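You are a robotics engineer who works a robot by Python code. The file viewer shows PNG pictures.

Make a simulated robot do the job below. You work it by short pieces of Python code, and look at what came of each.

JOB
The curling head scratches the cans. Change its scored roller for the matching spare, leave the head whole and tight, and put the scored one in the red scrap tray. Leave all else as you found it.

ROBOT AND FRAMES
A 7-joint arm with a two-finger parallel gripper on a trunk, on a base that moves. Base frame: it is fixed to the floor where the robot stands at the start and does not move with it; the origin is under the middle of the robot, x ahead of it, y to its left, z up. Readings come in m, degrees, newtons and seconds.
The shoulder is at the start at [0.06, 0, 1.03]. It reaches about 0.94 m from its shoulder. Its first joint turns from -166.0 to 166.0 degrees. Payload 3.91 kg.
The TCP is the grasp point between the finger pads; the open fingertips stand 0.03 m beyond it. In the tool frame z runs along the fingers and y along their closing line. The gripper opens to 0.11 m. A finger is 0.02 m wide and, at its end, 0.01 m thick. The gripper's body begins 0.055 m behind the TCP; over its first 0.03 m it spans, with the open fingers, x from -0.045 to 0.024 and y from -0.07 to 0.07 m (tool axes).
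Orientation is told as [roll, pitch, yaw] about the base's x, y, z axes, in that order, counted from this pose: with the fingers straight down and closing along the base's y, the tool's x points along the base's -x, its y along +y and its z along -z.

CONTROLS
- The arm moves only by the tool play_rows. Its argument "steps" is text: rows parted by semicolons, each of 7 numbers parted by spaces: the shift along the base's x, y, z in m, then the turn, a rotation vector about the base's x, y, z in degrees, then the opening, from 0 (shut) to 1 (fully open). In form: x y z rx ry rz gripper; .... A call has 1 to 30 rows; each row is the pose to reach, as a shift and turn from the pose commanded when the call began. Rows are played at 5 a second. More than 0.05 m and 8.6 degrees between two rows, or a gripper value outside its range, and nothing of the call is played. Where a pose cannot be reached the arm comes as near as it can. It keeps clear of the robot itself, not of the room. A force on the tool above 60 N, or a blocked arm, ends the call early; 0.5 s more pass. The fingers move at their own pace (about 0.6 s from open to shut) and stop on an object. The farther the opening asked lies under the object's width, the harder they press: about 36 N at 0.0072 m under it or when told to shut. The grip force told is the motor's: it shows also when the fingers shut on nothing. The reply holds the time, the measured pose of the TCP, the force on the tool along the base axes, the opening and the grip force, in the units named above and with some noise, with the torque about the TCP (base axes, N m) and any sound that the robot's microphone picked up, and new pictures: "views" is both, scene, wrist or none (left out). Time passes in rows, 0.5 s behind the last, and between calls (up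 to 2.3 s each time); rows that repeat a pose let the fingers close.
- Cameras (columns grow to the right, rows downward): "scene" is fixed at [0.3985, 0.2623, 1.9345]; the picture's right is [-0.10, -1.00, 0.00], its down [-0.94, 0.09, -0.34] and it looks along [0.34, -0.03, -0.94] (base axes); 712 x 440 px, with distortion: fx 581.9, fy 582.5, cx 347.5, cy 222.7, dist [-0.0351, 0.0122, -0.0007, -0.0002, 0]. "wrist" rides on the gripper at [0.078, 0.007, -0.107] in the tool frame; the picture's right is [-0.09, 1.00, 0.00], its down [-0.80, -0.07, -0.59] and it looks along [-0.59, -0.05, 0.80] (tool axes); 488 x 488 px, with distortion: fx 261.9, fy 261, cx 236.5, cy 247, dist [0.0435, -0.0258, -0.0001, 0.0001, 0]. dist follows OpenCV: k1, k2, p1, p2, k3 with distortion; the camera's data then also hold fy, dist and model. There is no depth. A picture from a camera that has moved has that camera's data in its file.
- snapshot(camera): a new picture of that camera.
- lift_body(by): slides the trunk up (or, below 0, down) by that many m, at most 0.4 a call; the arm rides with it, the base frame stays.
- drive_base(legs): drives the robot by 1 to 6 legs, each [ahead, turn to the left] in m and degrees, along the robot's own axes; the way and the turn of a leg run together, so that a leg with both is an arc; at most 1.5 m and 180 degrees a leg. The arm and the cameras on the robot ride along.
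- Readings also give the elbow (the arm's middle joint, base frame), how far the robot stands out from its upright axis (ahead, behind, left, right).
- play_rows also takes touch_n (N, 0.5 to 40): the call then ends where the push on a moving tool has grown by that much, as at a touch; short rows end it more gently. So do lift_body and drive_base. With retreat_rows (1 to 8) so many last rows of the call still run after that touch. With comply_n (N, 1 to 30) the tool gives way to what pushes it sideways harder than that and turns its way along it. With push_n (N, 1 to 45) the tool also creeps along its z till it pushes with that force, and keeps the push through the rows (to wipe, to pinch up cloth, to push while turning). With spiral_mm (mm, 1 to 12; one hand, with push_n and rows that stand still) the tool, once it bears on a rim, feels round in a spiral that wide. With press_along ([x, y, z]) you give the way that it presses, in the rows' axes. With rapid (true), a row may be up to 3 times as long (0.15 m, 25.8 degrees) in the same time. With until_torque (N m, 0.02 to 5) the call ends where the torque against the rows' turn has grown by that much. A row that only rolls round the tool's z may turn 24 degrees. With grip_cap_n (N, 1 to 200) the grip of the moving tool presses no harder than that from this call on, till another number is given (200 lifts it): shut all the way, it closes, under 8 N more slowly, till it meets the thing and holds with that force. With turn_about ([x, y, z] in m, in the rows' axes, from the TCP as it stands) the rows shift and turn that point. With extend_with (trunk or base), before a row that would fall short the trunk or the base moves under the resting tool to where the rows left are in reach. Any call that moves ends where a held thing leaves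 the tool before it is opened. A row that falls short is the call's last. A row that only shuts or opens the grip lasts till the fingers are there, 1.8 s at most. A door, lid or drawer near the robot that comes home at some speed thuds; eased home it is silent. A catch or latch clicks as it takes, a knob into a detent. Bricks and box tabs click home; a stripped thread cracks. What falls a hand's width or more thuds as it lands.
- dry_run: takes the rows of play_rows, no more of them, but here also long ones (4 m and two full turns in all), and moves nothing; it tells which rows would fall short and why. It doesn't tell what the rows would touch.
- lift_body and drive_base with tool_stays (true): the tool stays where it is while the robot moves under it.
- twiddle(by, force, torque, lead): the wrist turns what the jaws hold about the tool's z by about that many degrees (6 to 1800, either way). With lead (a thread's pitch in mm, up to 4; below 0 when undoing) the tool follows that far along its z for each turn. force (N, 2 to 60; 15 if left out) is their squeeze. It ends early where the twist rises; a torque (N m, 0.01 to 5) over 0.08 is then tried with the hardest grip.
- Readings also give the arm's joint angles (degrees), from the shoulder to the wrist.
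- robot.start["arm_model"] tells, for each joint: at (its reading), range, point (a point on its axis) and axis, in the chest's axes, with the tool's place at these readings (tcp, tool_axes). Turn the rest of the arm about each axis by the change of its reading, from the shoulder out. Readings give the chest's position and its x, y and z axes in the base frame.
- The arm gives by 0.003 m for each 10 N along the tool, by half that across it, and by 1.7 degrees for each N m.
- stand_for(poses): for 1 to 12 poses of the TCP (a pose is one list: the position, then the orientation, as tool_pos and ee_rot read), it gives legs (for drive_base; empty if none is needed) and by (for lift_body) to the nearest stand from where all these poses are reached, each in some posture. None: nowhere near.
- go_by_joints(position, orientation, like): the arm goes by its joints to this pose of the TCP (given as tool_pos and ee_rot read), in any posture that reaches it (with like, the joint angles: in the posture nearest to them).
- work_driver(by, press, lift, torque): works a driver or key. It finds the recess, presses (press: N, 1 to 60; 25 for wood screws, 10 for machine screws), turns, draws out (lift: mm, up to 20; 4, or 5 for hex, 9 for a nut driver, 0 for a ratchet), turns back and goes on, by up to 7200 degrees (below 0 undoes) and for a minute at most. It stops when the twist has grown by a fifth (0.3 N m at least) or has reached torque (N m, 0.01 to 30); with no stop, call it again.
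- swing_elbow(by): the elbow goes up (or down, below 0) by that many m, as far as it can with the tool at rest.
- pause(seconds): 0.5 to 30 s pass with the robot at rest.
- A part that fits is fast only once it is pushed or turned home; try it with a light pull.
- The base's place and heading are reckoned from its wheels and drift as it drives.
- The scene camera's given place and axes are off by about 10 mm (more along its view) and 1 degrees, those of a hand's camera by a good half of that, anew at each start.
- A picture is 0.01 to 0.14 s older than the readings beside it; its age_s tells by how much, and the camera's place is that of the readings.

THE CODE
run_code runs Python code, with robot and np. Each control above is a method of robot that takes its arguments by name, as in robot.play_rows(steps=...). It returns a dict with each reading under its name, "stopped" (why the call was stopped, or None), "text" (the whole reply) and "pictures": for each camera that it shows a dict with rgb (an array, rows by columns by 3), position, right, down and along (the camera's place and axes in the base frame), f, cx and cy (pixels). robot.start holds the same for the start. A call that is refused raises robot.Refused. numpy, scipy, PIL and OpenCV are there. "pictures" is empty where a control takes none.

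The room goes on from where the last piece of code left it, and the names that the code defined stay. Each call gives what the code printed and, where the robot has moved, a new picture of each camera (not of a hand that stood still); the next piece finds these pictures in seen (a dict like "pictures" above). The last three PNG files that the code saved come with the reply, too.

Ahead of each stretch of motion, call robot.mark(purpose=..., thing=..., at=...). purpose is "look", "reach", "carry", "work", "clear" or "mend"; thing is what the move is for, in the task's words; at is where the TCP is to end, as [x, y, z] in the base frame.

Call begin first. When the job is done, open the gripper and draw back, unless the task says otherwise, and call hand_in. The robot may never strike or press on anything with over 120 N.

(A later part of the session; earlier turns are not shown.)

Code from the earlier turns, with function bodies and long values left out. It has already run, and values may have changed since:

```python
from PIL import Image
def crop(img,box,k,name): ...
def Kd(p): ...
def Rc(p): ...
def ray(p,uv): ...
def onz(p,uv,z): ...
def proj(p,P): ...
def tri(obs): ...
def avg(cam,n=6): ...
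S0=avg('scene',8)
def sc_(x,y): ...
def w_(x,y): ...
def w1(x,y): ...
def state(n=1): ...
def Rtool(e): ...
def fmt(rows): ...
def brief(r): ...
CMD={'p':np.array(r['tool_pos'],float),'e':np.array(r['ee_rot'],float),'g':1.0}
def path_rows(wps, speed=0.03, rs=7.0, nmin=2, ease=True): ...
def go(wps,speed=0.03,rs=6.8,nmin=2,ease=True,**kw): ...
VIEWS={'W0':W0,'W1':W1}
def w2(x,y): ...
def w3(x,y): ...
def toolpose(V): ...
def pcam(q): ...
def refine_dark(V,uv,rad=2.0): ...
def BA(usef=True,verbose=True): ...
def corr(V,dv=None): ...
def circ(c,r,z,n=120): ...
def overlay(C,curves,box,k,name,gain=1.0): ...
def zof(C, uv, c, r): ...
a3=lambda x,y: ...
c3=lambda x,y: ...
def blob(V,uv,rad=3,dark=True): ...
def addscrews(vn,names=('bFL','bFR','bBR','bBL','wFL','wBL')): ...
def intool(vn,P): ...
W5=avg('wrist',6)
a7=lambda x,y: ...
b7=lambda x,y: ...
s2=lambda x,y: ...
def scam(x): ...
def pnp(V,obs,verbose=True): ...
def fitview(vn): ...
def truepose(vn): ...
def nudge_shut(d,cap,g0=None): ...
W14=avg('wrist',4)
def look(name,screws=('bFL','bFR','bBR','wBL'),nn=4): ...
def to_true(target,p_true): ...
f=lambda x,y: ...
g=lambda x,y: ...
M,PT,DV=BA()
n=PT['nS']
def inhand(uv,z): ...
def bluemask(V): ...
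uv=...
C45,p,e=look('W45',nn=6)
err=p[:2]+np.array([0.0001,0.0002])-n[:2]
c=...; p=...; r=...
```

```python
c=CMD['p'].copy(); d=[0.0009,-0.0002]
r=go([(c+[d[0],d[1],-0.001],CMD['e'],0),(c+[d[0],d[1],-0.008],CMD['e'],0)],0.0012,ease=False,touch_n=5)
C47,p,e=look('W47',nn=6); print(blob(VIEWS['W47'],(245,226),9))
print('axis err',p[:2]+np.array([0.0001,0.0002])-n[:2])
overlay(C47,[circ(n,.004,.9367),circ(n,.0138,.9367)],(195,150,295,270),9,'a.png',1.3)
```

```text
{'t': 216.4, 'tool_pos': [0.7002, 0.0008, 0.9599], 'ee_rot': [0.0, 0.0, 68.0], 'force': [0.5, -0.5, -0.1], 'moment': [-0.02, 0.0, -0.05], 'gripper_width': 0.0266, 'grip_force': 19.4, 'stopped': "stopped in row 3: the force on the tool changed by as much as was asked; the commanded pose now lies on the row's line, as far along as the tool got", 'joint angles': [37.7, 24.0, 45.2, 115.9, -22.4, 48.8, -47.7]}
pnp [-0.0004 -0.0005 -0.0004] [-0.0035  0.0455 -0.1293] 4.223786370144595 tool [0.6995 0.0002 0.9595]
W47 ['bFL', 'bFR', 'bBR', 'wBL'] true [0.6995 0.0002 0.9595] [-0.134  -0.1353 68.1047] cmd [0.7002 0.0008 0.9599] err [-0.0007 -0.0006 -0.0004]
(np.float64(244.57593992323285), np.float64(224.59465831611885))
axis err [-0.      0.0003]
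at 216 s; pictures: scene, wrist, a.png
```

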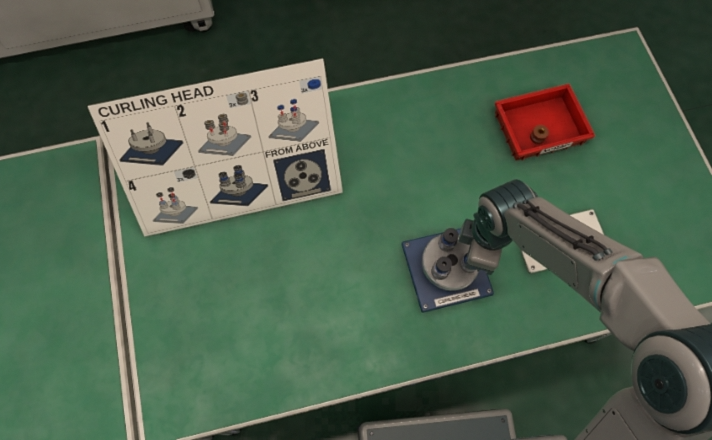

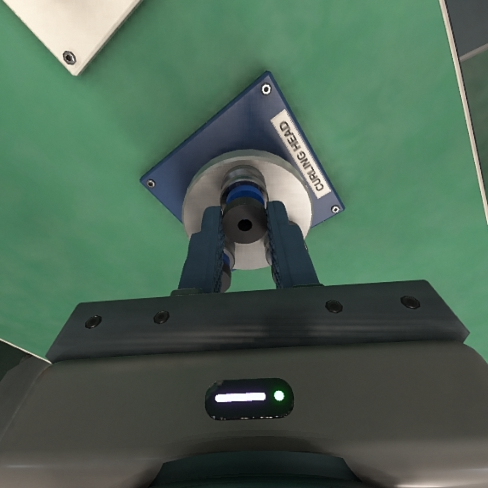

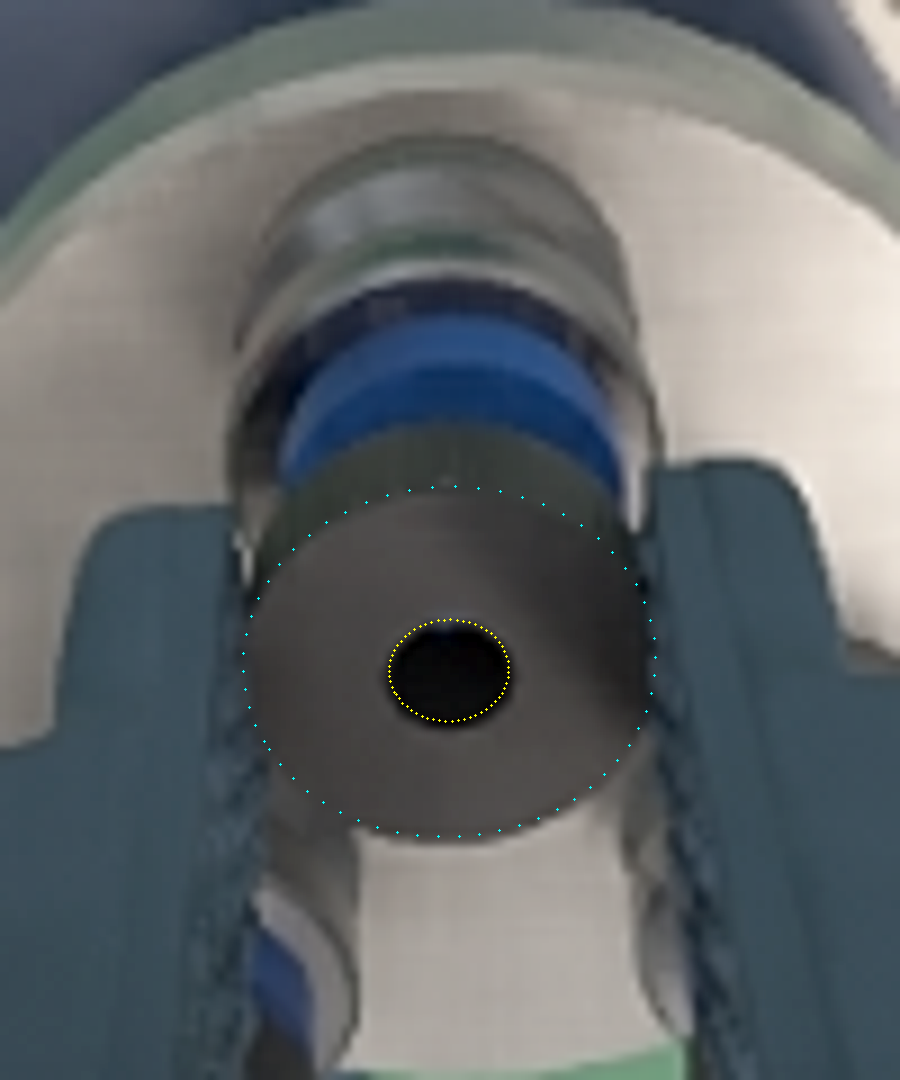

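```python
robot.mark(purpose="work",thing="nut",at=[0.6995,0.0,0.952])
rows=[[0,0,-0.0005*k,0,0,-22.5*k,0] for k in range(1,5)]
r=robot.play_rows(steps=fmt(rows),grip_cap_n=200,until_torque=0.2); print(r['text'])
W48=avg('wrist',3); VIEWS['W48']=W48; print(blob(W48,(245,226),9))
crop(W48['rgb'],(180,130,320,280),6,'a.png')
```

```text
t: 217.7
tool_pos: [0.7009, -0.0005, 0.9576]
ee_rot: [-0.1, -0.1, -22.3]
force: [-0.9, -2.6, 4.0]
moment: [0.01, 0.02, 0.02]
gripper_width: 0.0261
grip_force: 35.5
joint angles: [19.7, 19.6, 22.9, 115.9, -10.6, 46.3, 32.0]
elbow: [0.4227, -0.041, 1.3769]
joints allow a turn about the tool's z of: [210.0, -250.0]
trunk travel left (down, up): [-0.476, 0.134]
robot x, y, heading: [0.2106, 0.0009, 0.4]
stands out: [0.544, 0.25, 0.258, 0.258]
chest position: [0.2075, 0.0021, 1.0304]
chest axes: [[1.0, 0.0057, 0.0002], [-0.0057, 1.0, 0.0003], [-0.0002, -0.0003, 1.0]]
(np.float64(244.65200486999018), np.float64(224.69410540867278))
at 218 s; pictures: scene, wrist, a.png
```

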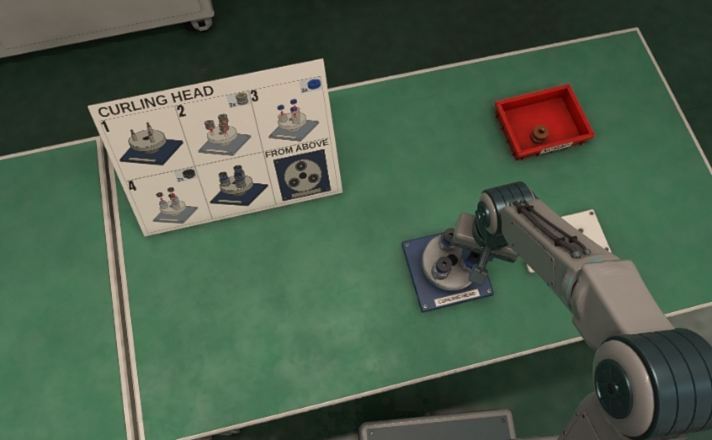

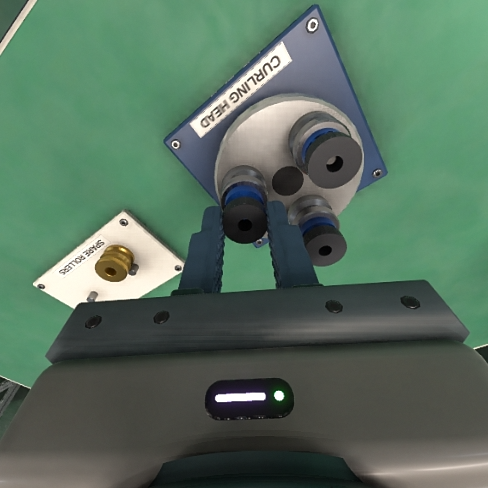

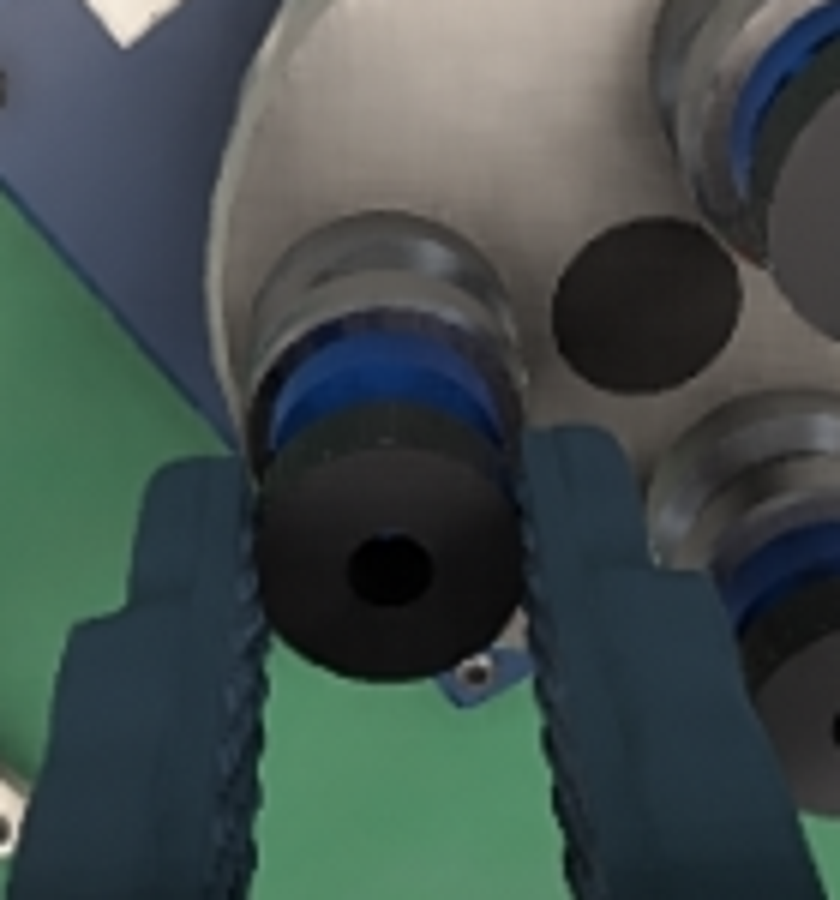

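```python
r=robot.twiddle(by=1800,lead=1.25,force=20,torque=0.8)
print(r['text'])
C49,p,e=look('W49',('bFL','bFR','bBR','bBL','wBL','wFL'),6); print(blob(VIEWS['W49'],(245,226),9))
overlay(C49,[circ(n,.004,.9313),circ(n,.0138,.9313),circ(n,.013,.9162)],(185,150,305,280),8,'a.png',1.4)
```

```text
t: 284.8
tool_pos: [0.7007, 0.0003, 0.9536]
ee_rot: [-0.4, -0.1, 146.6]
force: [-0.1, -0.2, 0.1]
mean force: [-0.02, -0.15, 0.05]
moment: [-0.01, -0.01, -0.01]
gripper_width: 0.0417
grip_force: 0.0
joint angles: [-53.7, 39.8, -72.1, 116.3, 45.7, 58.9, 172.4]
elbow: [0.4438, 0.183, 1.3179]
trunk travel left (down, up): [-0.476, 0.134]
robot x, y, heading: [0.2106, 0.0009, 0.5]
stands out: [0.579, 0.25, 0.262, 0.258]
chest position: [0.2078, 0.0026, 1.0307]
chest axes: [[1.0, 0.0064, -0.0001], [-0.0064, 1.0, -0.0002], [0.0001, 0.0002, 1.0]]
fingers rolled: 1270.0
strokes: 8
pnp [-0.0001  0.0004 -0.0003] [0.0828 0.0139 0.048 ] 3.819352902120242 tool [ 0.6997 -0.0002  0.9531]
W49 ['bFL', 'bFR', 'bBR', 'bBL', 'wFL'] true [ 0.6997 -0.0002  0.9531] [ -0.3353   0.033  146.6727] cmd [0.7002 0.0008 0.9599] err [-0.0005 -0.001  -0.0068]
(np.float64(245.02057710243787), np.float64(226.06242386783524))
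at 285 s; pictures: scene, wrist, a.png
```

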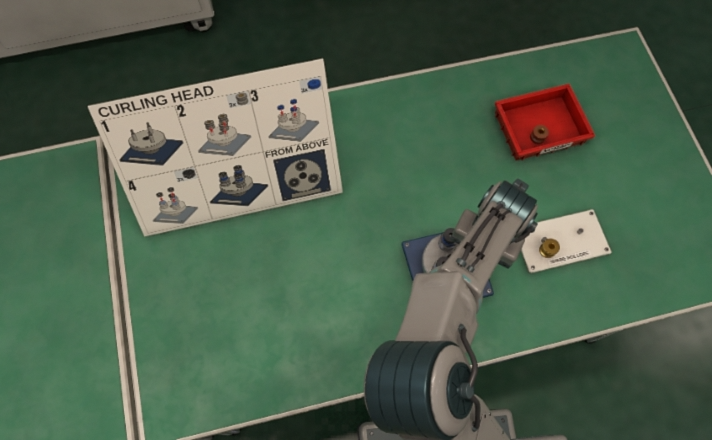

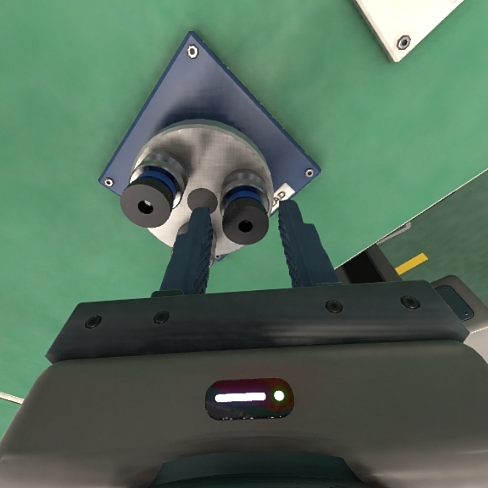

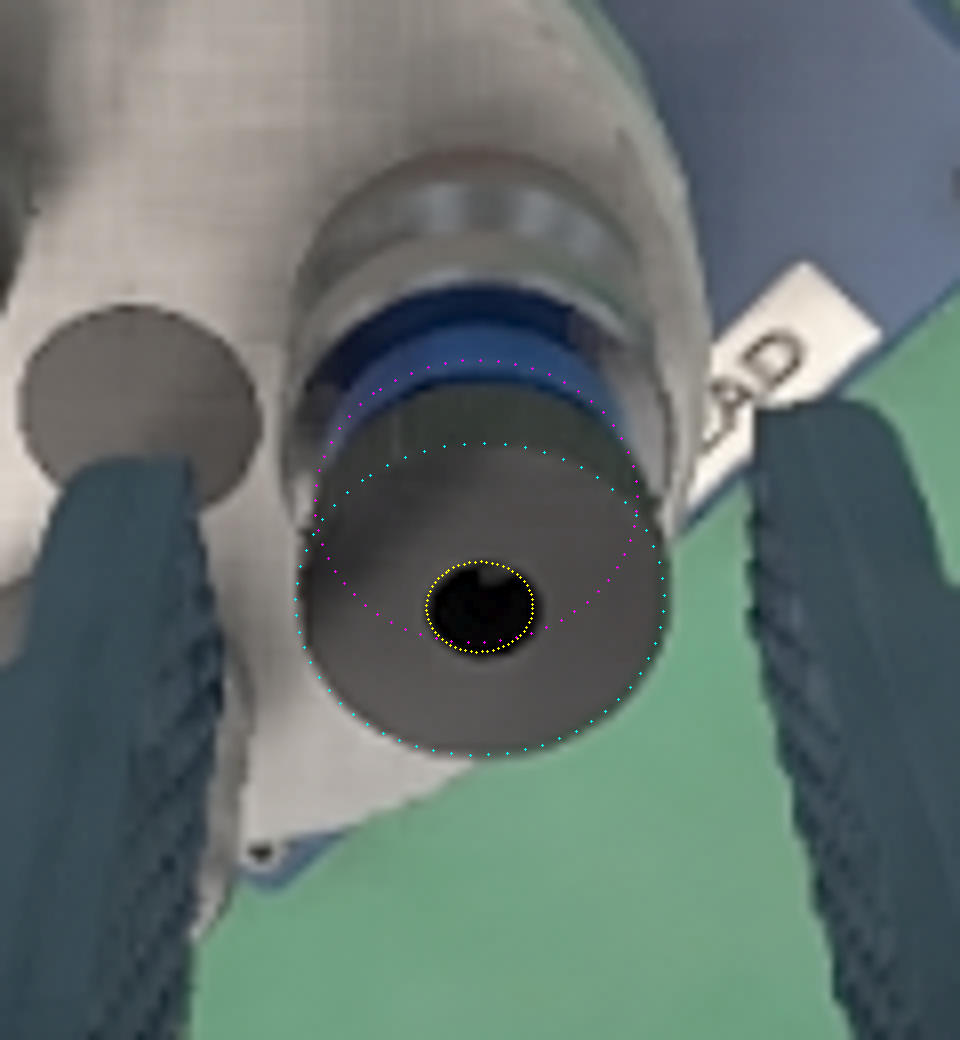

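```python
rows=[[0,0,-0.0003*k,0,0,23.5*k,0.038/.11] for k in range(1,7)]
r=robot.play_rows(steps=fmt(rows)); brief(r)
r=robot.twiddle(by=540,lead=1.25,force=20,torque=0.8)
print(r['text'])
C50,p,e=look('W50',('bFL','bFR','bBR','bBL','wBL','wFL'),6); print(blob(VIEWS['W50'],(245,226),9))
overlay(C50,[circ(n,.004,.9313),circ(n,.0138,.9313),circ(n,.013,.9162)],(185,150,305,280),8,'a.png',1.4)
```

```text
{'t': 286.5, 'tool_pos': [0.7012, 0.0002, 0.9512], 'ee_rot': [0.1, 0.1, -72.2], 'force': [-0.3, 0.0, -0.5], 'moment': [0.02, 0.0, 0.0], 'gripper_width': 0.0373, 'grip_force': 0.1, 'stopped': None, 'joint angles': [-33.1, 23.7, -40.6, 116.3, 21.1, 47.2, 52.8]}
t: 311.8
tool_pos: [0.7001, -0.0016, 0.9497]
ee_rot: [0.0, 0.0, -115.6]
force: [0.6, -1.1, -0.1]
mean force: [-0.06, -0.24, -0.01]
moment: [0.03, 0.0, 0.02]
gripper_width: 0.0416
grip_force: 0.1
joint angles: [-36.0, 24.8, -44.4, 116.4, 23.5, 47.8, 94.0]
elbow: [0.4307, 0.0849, 1.365]
trunk travel left (down, up): [-0.476, 0.134]
robot x, y, heading: [0.2106, 0.0009, 0.5]
stands out: [0.555, 0.25, 0.258, 0.258]
chest position: [0.2077, 0.0025, 1.0304]
chest axes: [[1.0, 0.0062, -0.0001], [-0.0062, 1.0, -0.0001], [0.0001, 0.0001, 1.0]]
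fingers rolled: 183.0
strokes: 4
stopped: it turns too hard, or the strokes slip, at about 0.51 N m
pnp [ 0.0003 -0.      0.0002] [ 0.0139 -0.02   -0.0088] 0.8623878954024591 tool [ 0.6993 -0.0005  0.9501]
W50 ['bFL', 'bBR', 'wBL'] true [ 0.6993 -0.0005  0.9501] [ -0.0441   0.051  244.5559] cmd [0.7002 0.0008 0.9599] err [-0.0009 -0.0013 -0.0098]
(np.float64(244.1034058602753), np.float64(226.62293311541458))
at 312 s; pictures: scene, wrist, a.png
```

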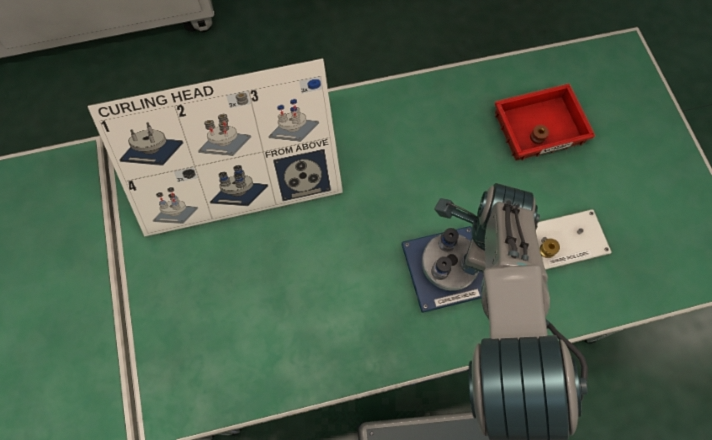

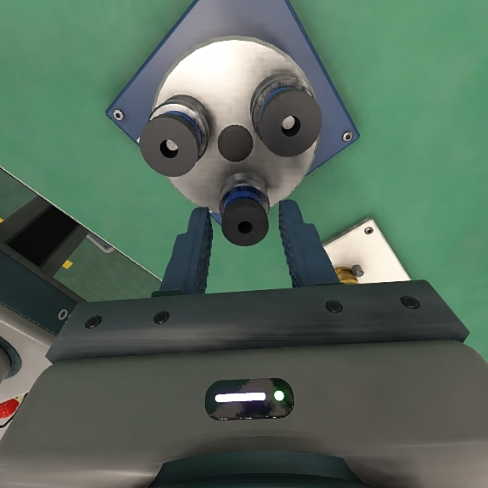

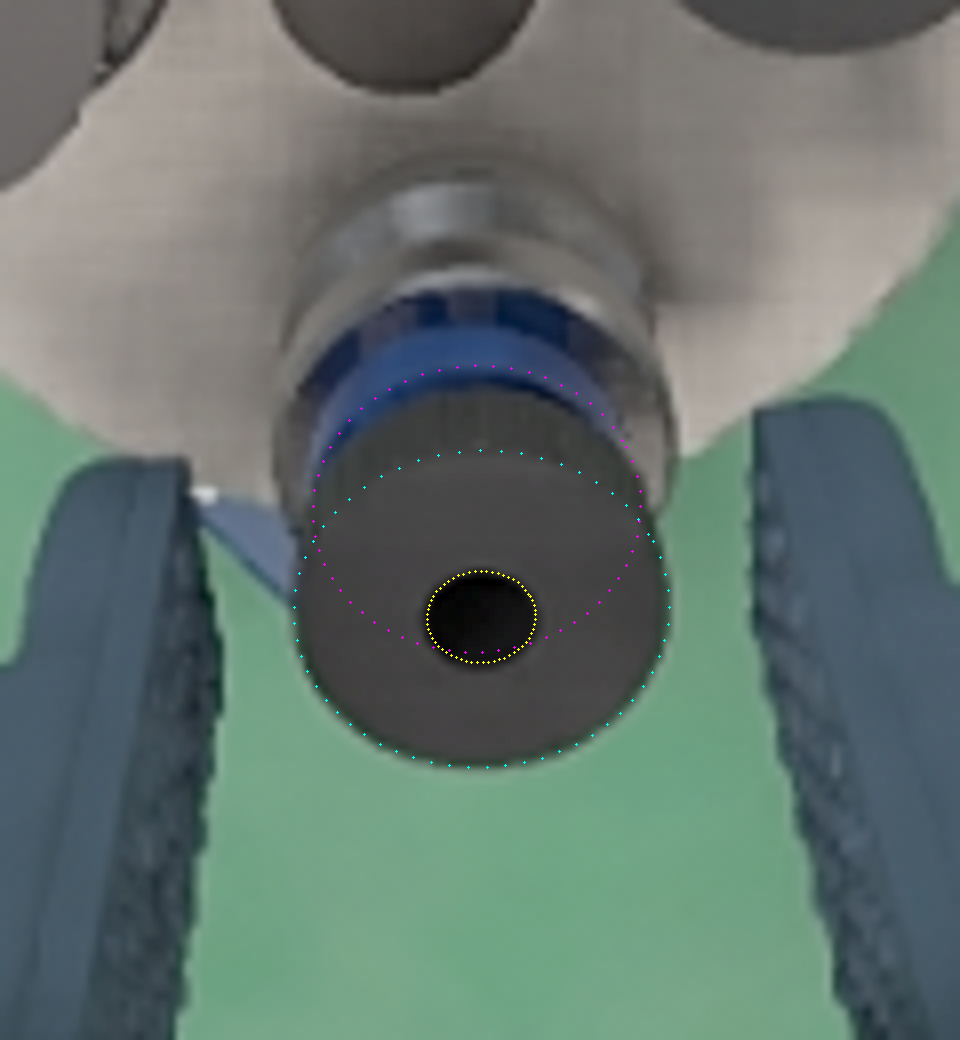

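```python
CMD.update(p=np.array([0.7,-0.0005,0.950]),e=np.array([0,0,244.5]),g=0.0416/.11)
robot.mark(purpose="clear",thing="curling head",at=[0.65,-0.07,1.09])
r=go([([0.7,-0.0005,0.985],[0,0,244.5],0.0416),([0.685,-0.02,1.04],[0,0,244.5],0.08),([0.65,-0.07,1.09],[0,0,244.5],0.11)],0.025)
C51,p,e=look('W51',('bFL','bFR','bBR','bBL','wBL','wFL'),6)
cv=[]
for k in('nS','nF','nL'): cv+=[circ(PT[k],.0138,.9313)]
uv=proj(C51,[0.712,0.032,0.9])[0]; print(uv)
overlay(C51,cv,(int(uv[0]-70),max(0,int(uv[1]-70)),int(uv[0]+70),max(0,int(uv[1]-70))+140),8,'a.png',1.2)
S3=avg('scene',6); crop(S3['rgb'],(390,70,625,320),5,'b.png')
d=np.abs(S3['rgb'].astype(int)-S0['rgb'].astype(int)).max(2); Image.fromarray(np.clip(d*4,0,255).astype(np.uint8)).resize((1424,880)).save('c.png')
```

```text
{'t': 314.0, 'tool_pos': [0.6499, -0.0698, 1.0915], 'ee_rot': [-0.1, 0.3, -115.5], 'force': [-0.3, -0.8, 0.6], 'moment': [0.02, -0.02, -0.02], 'gripper_width': 0.11, 'grip_force': 0.0, 'stopped': None, 'joint angles': [-40.1, 4.5, -53.6, 112.1, 4.4, 65.2, 100.5]}
pnp [ 0.0009 -0.0002 -0.0003] [-0.0297 -0.1086 -0.0222] 7.233495525204019 tool [ 0.6512 -0.0693  1.0921]
W51 ['bFR', 'bBR', 'wBL', 'wFL'] true [ 0.6512 -0.0693  1.0921] [ -0.0011   0.4216 244.5684] cmd [ 0.65 -0.07  1.09] err [0.0012 0.0007 0.0021]
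[242.5798  -1.5949]
at 314 s; pictures: scene, wrist, a.png, b.png, c.png
```

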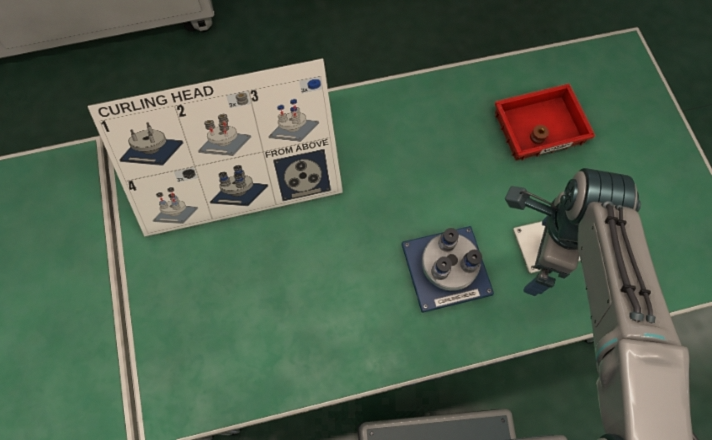

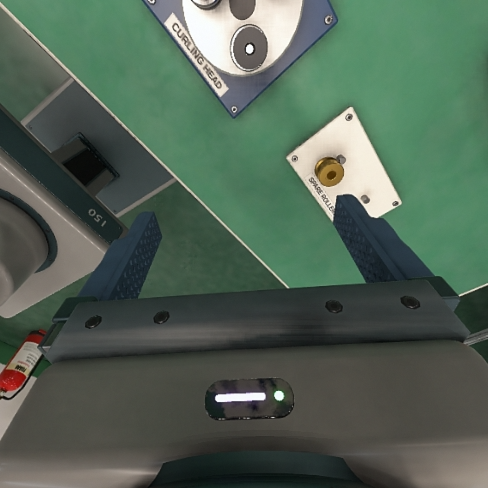

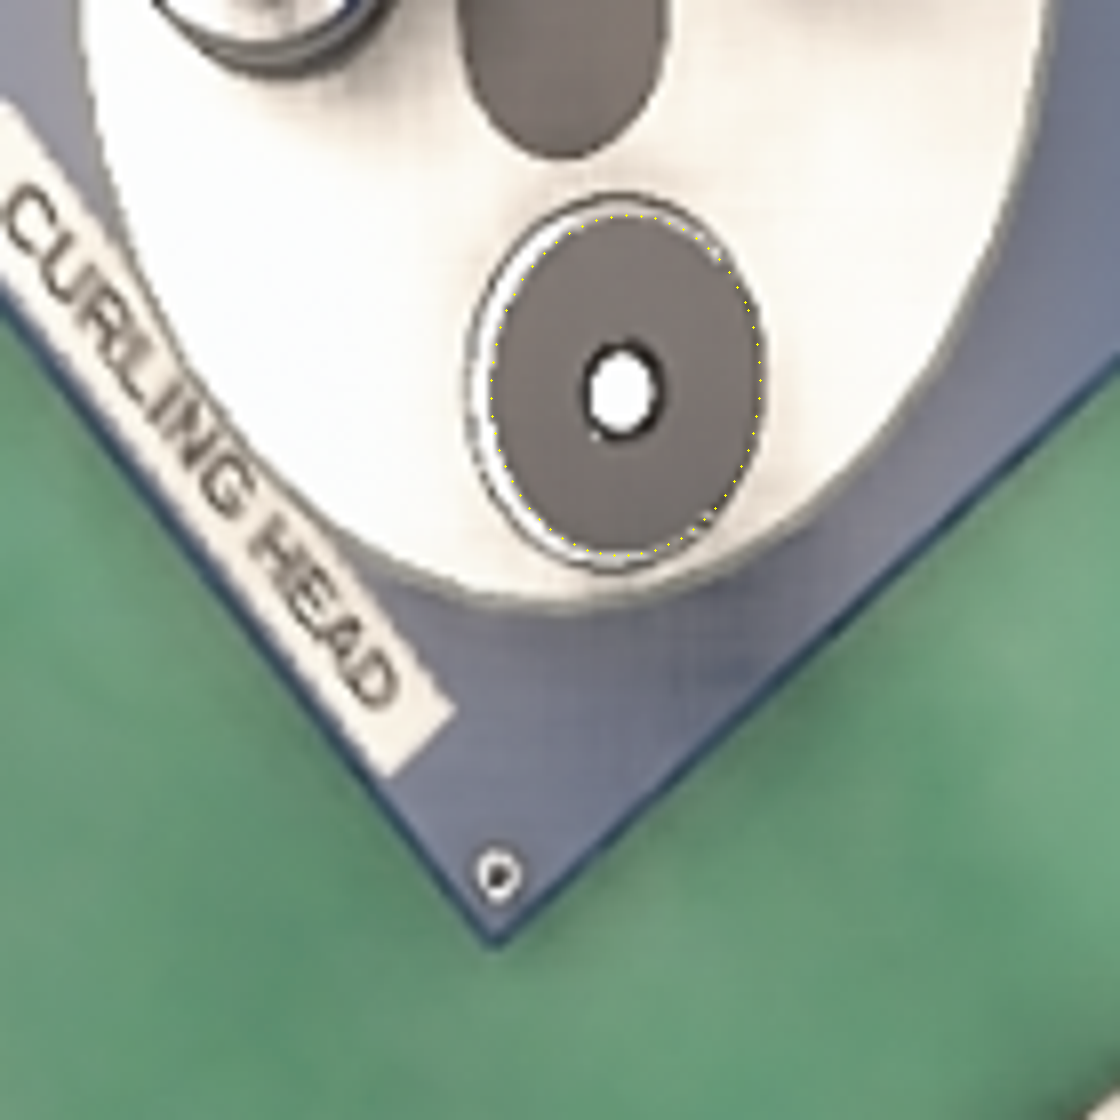

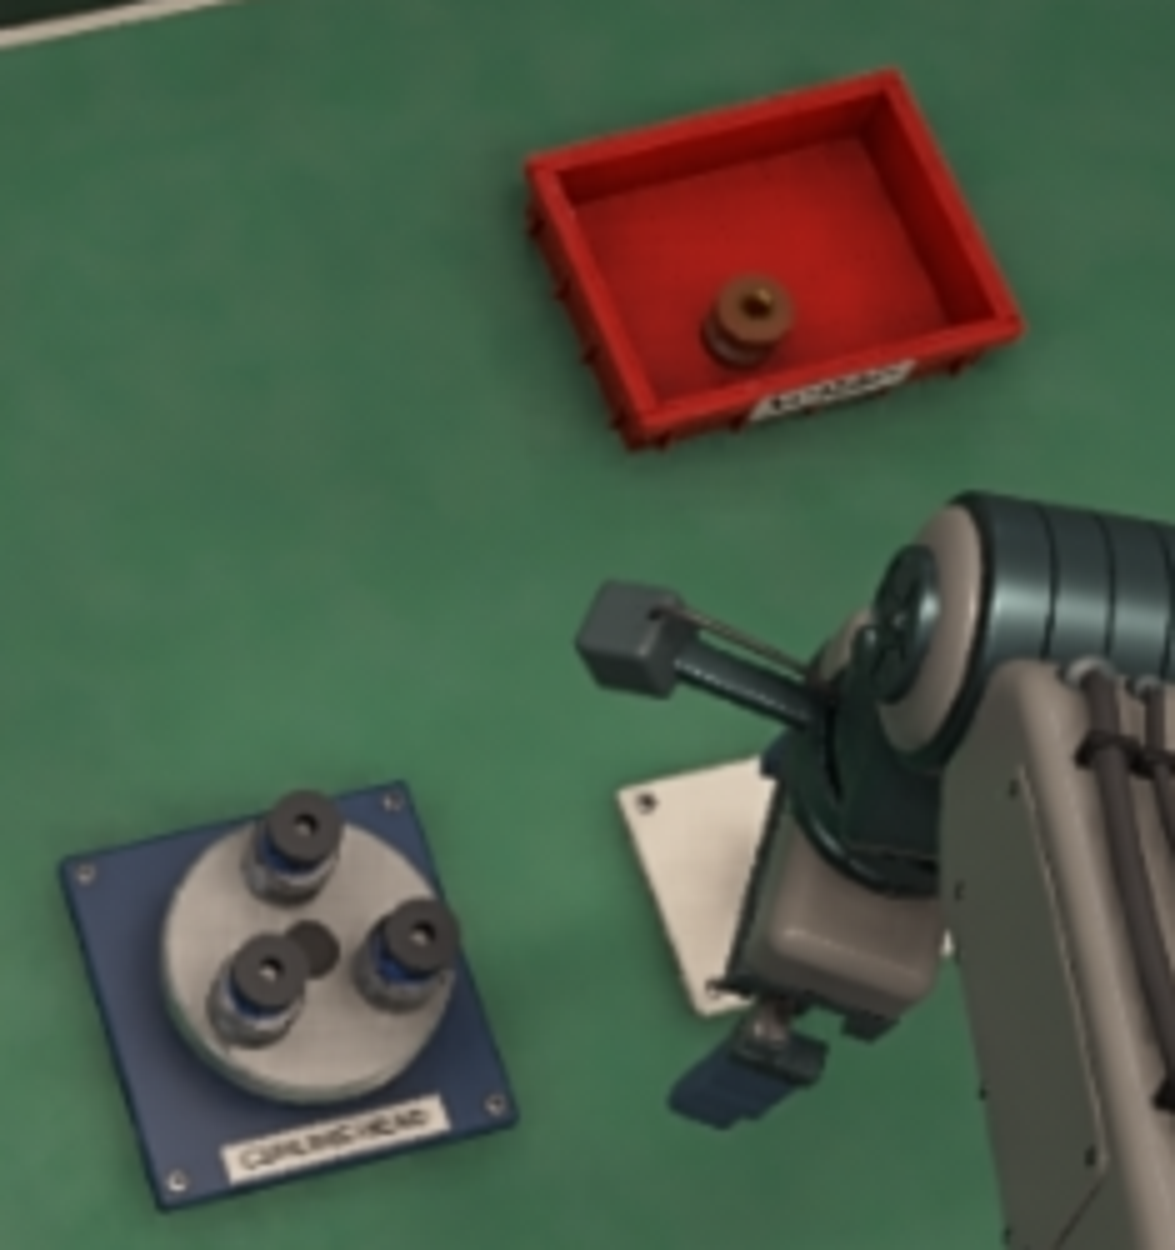

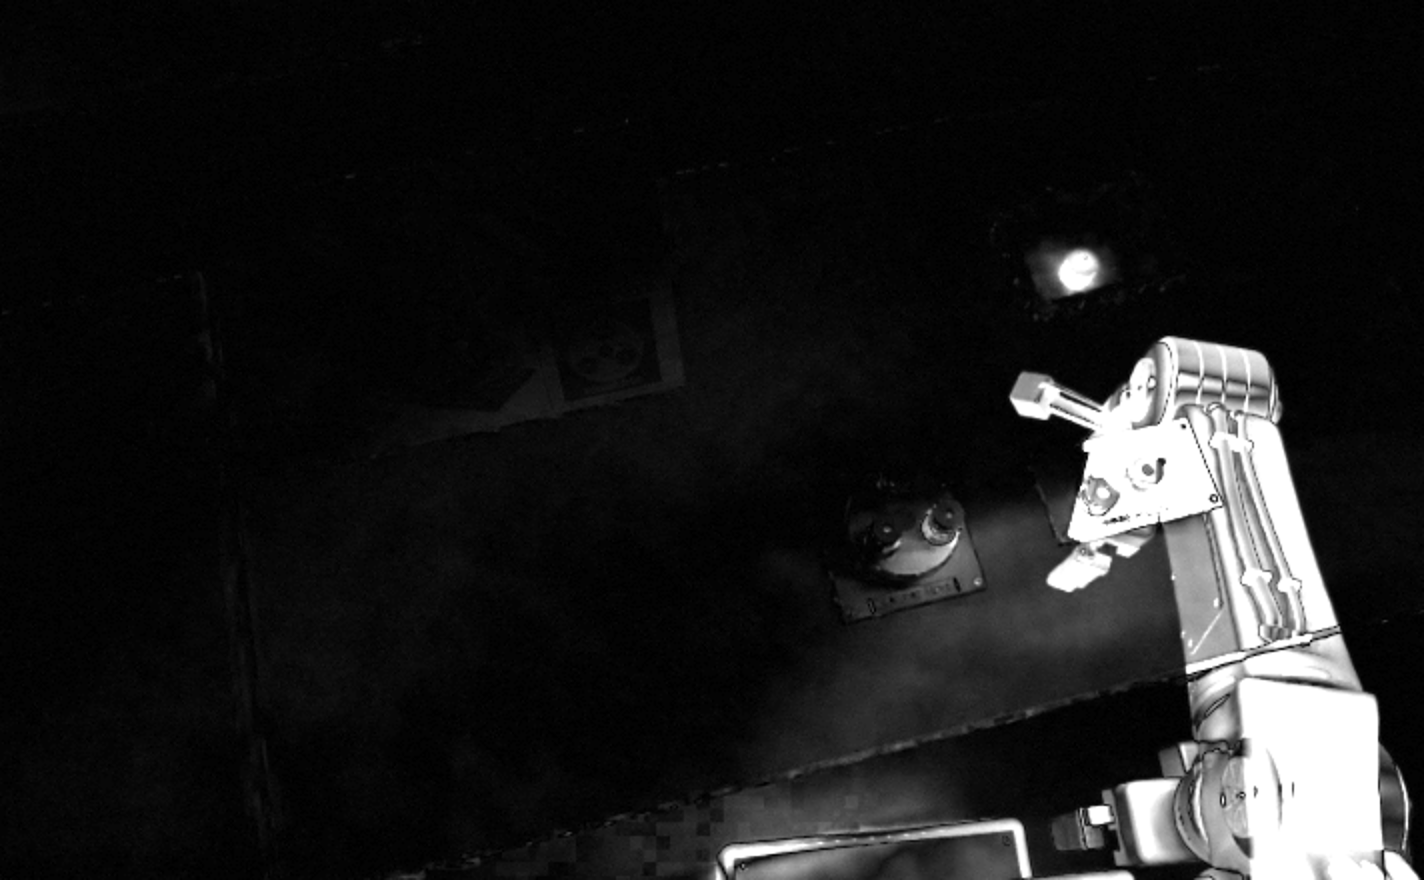

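Request:
hand_in()

```text
Handed in.
```

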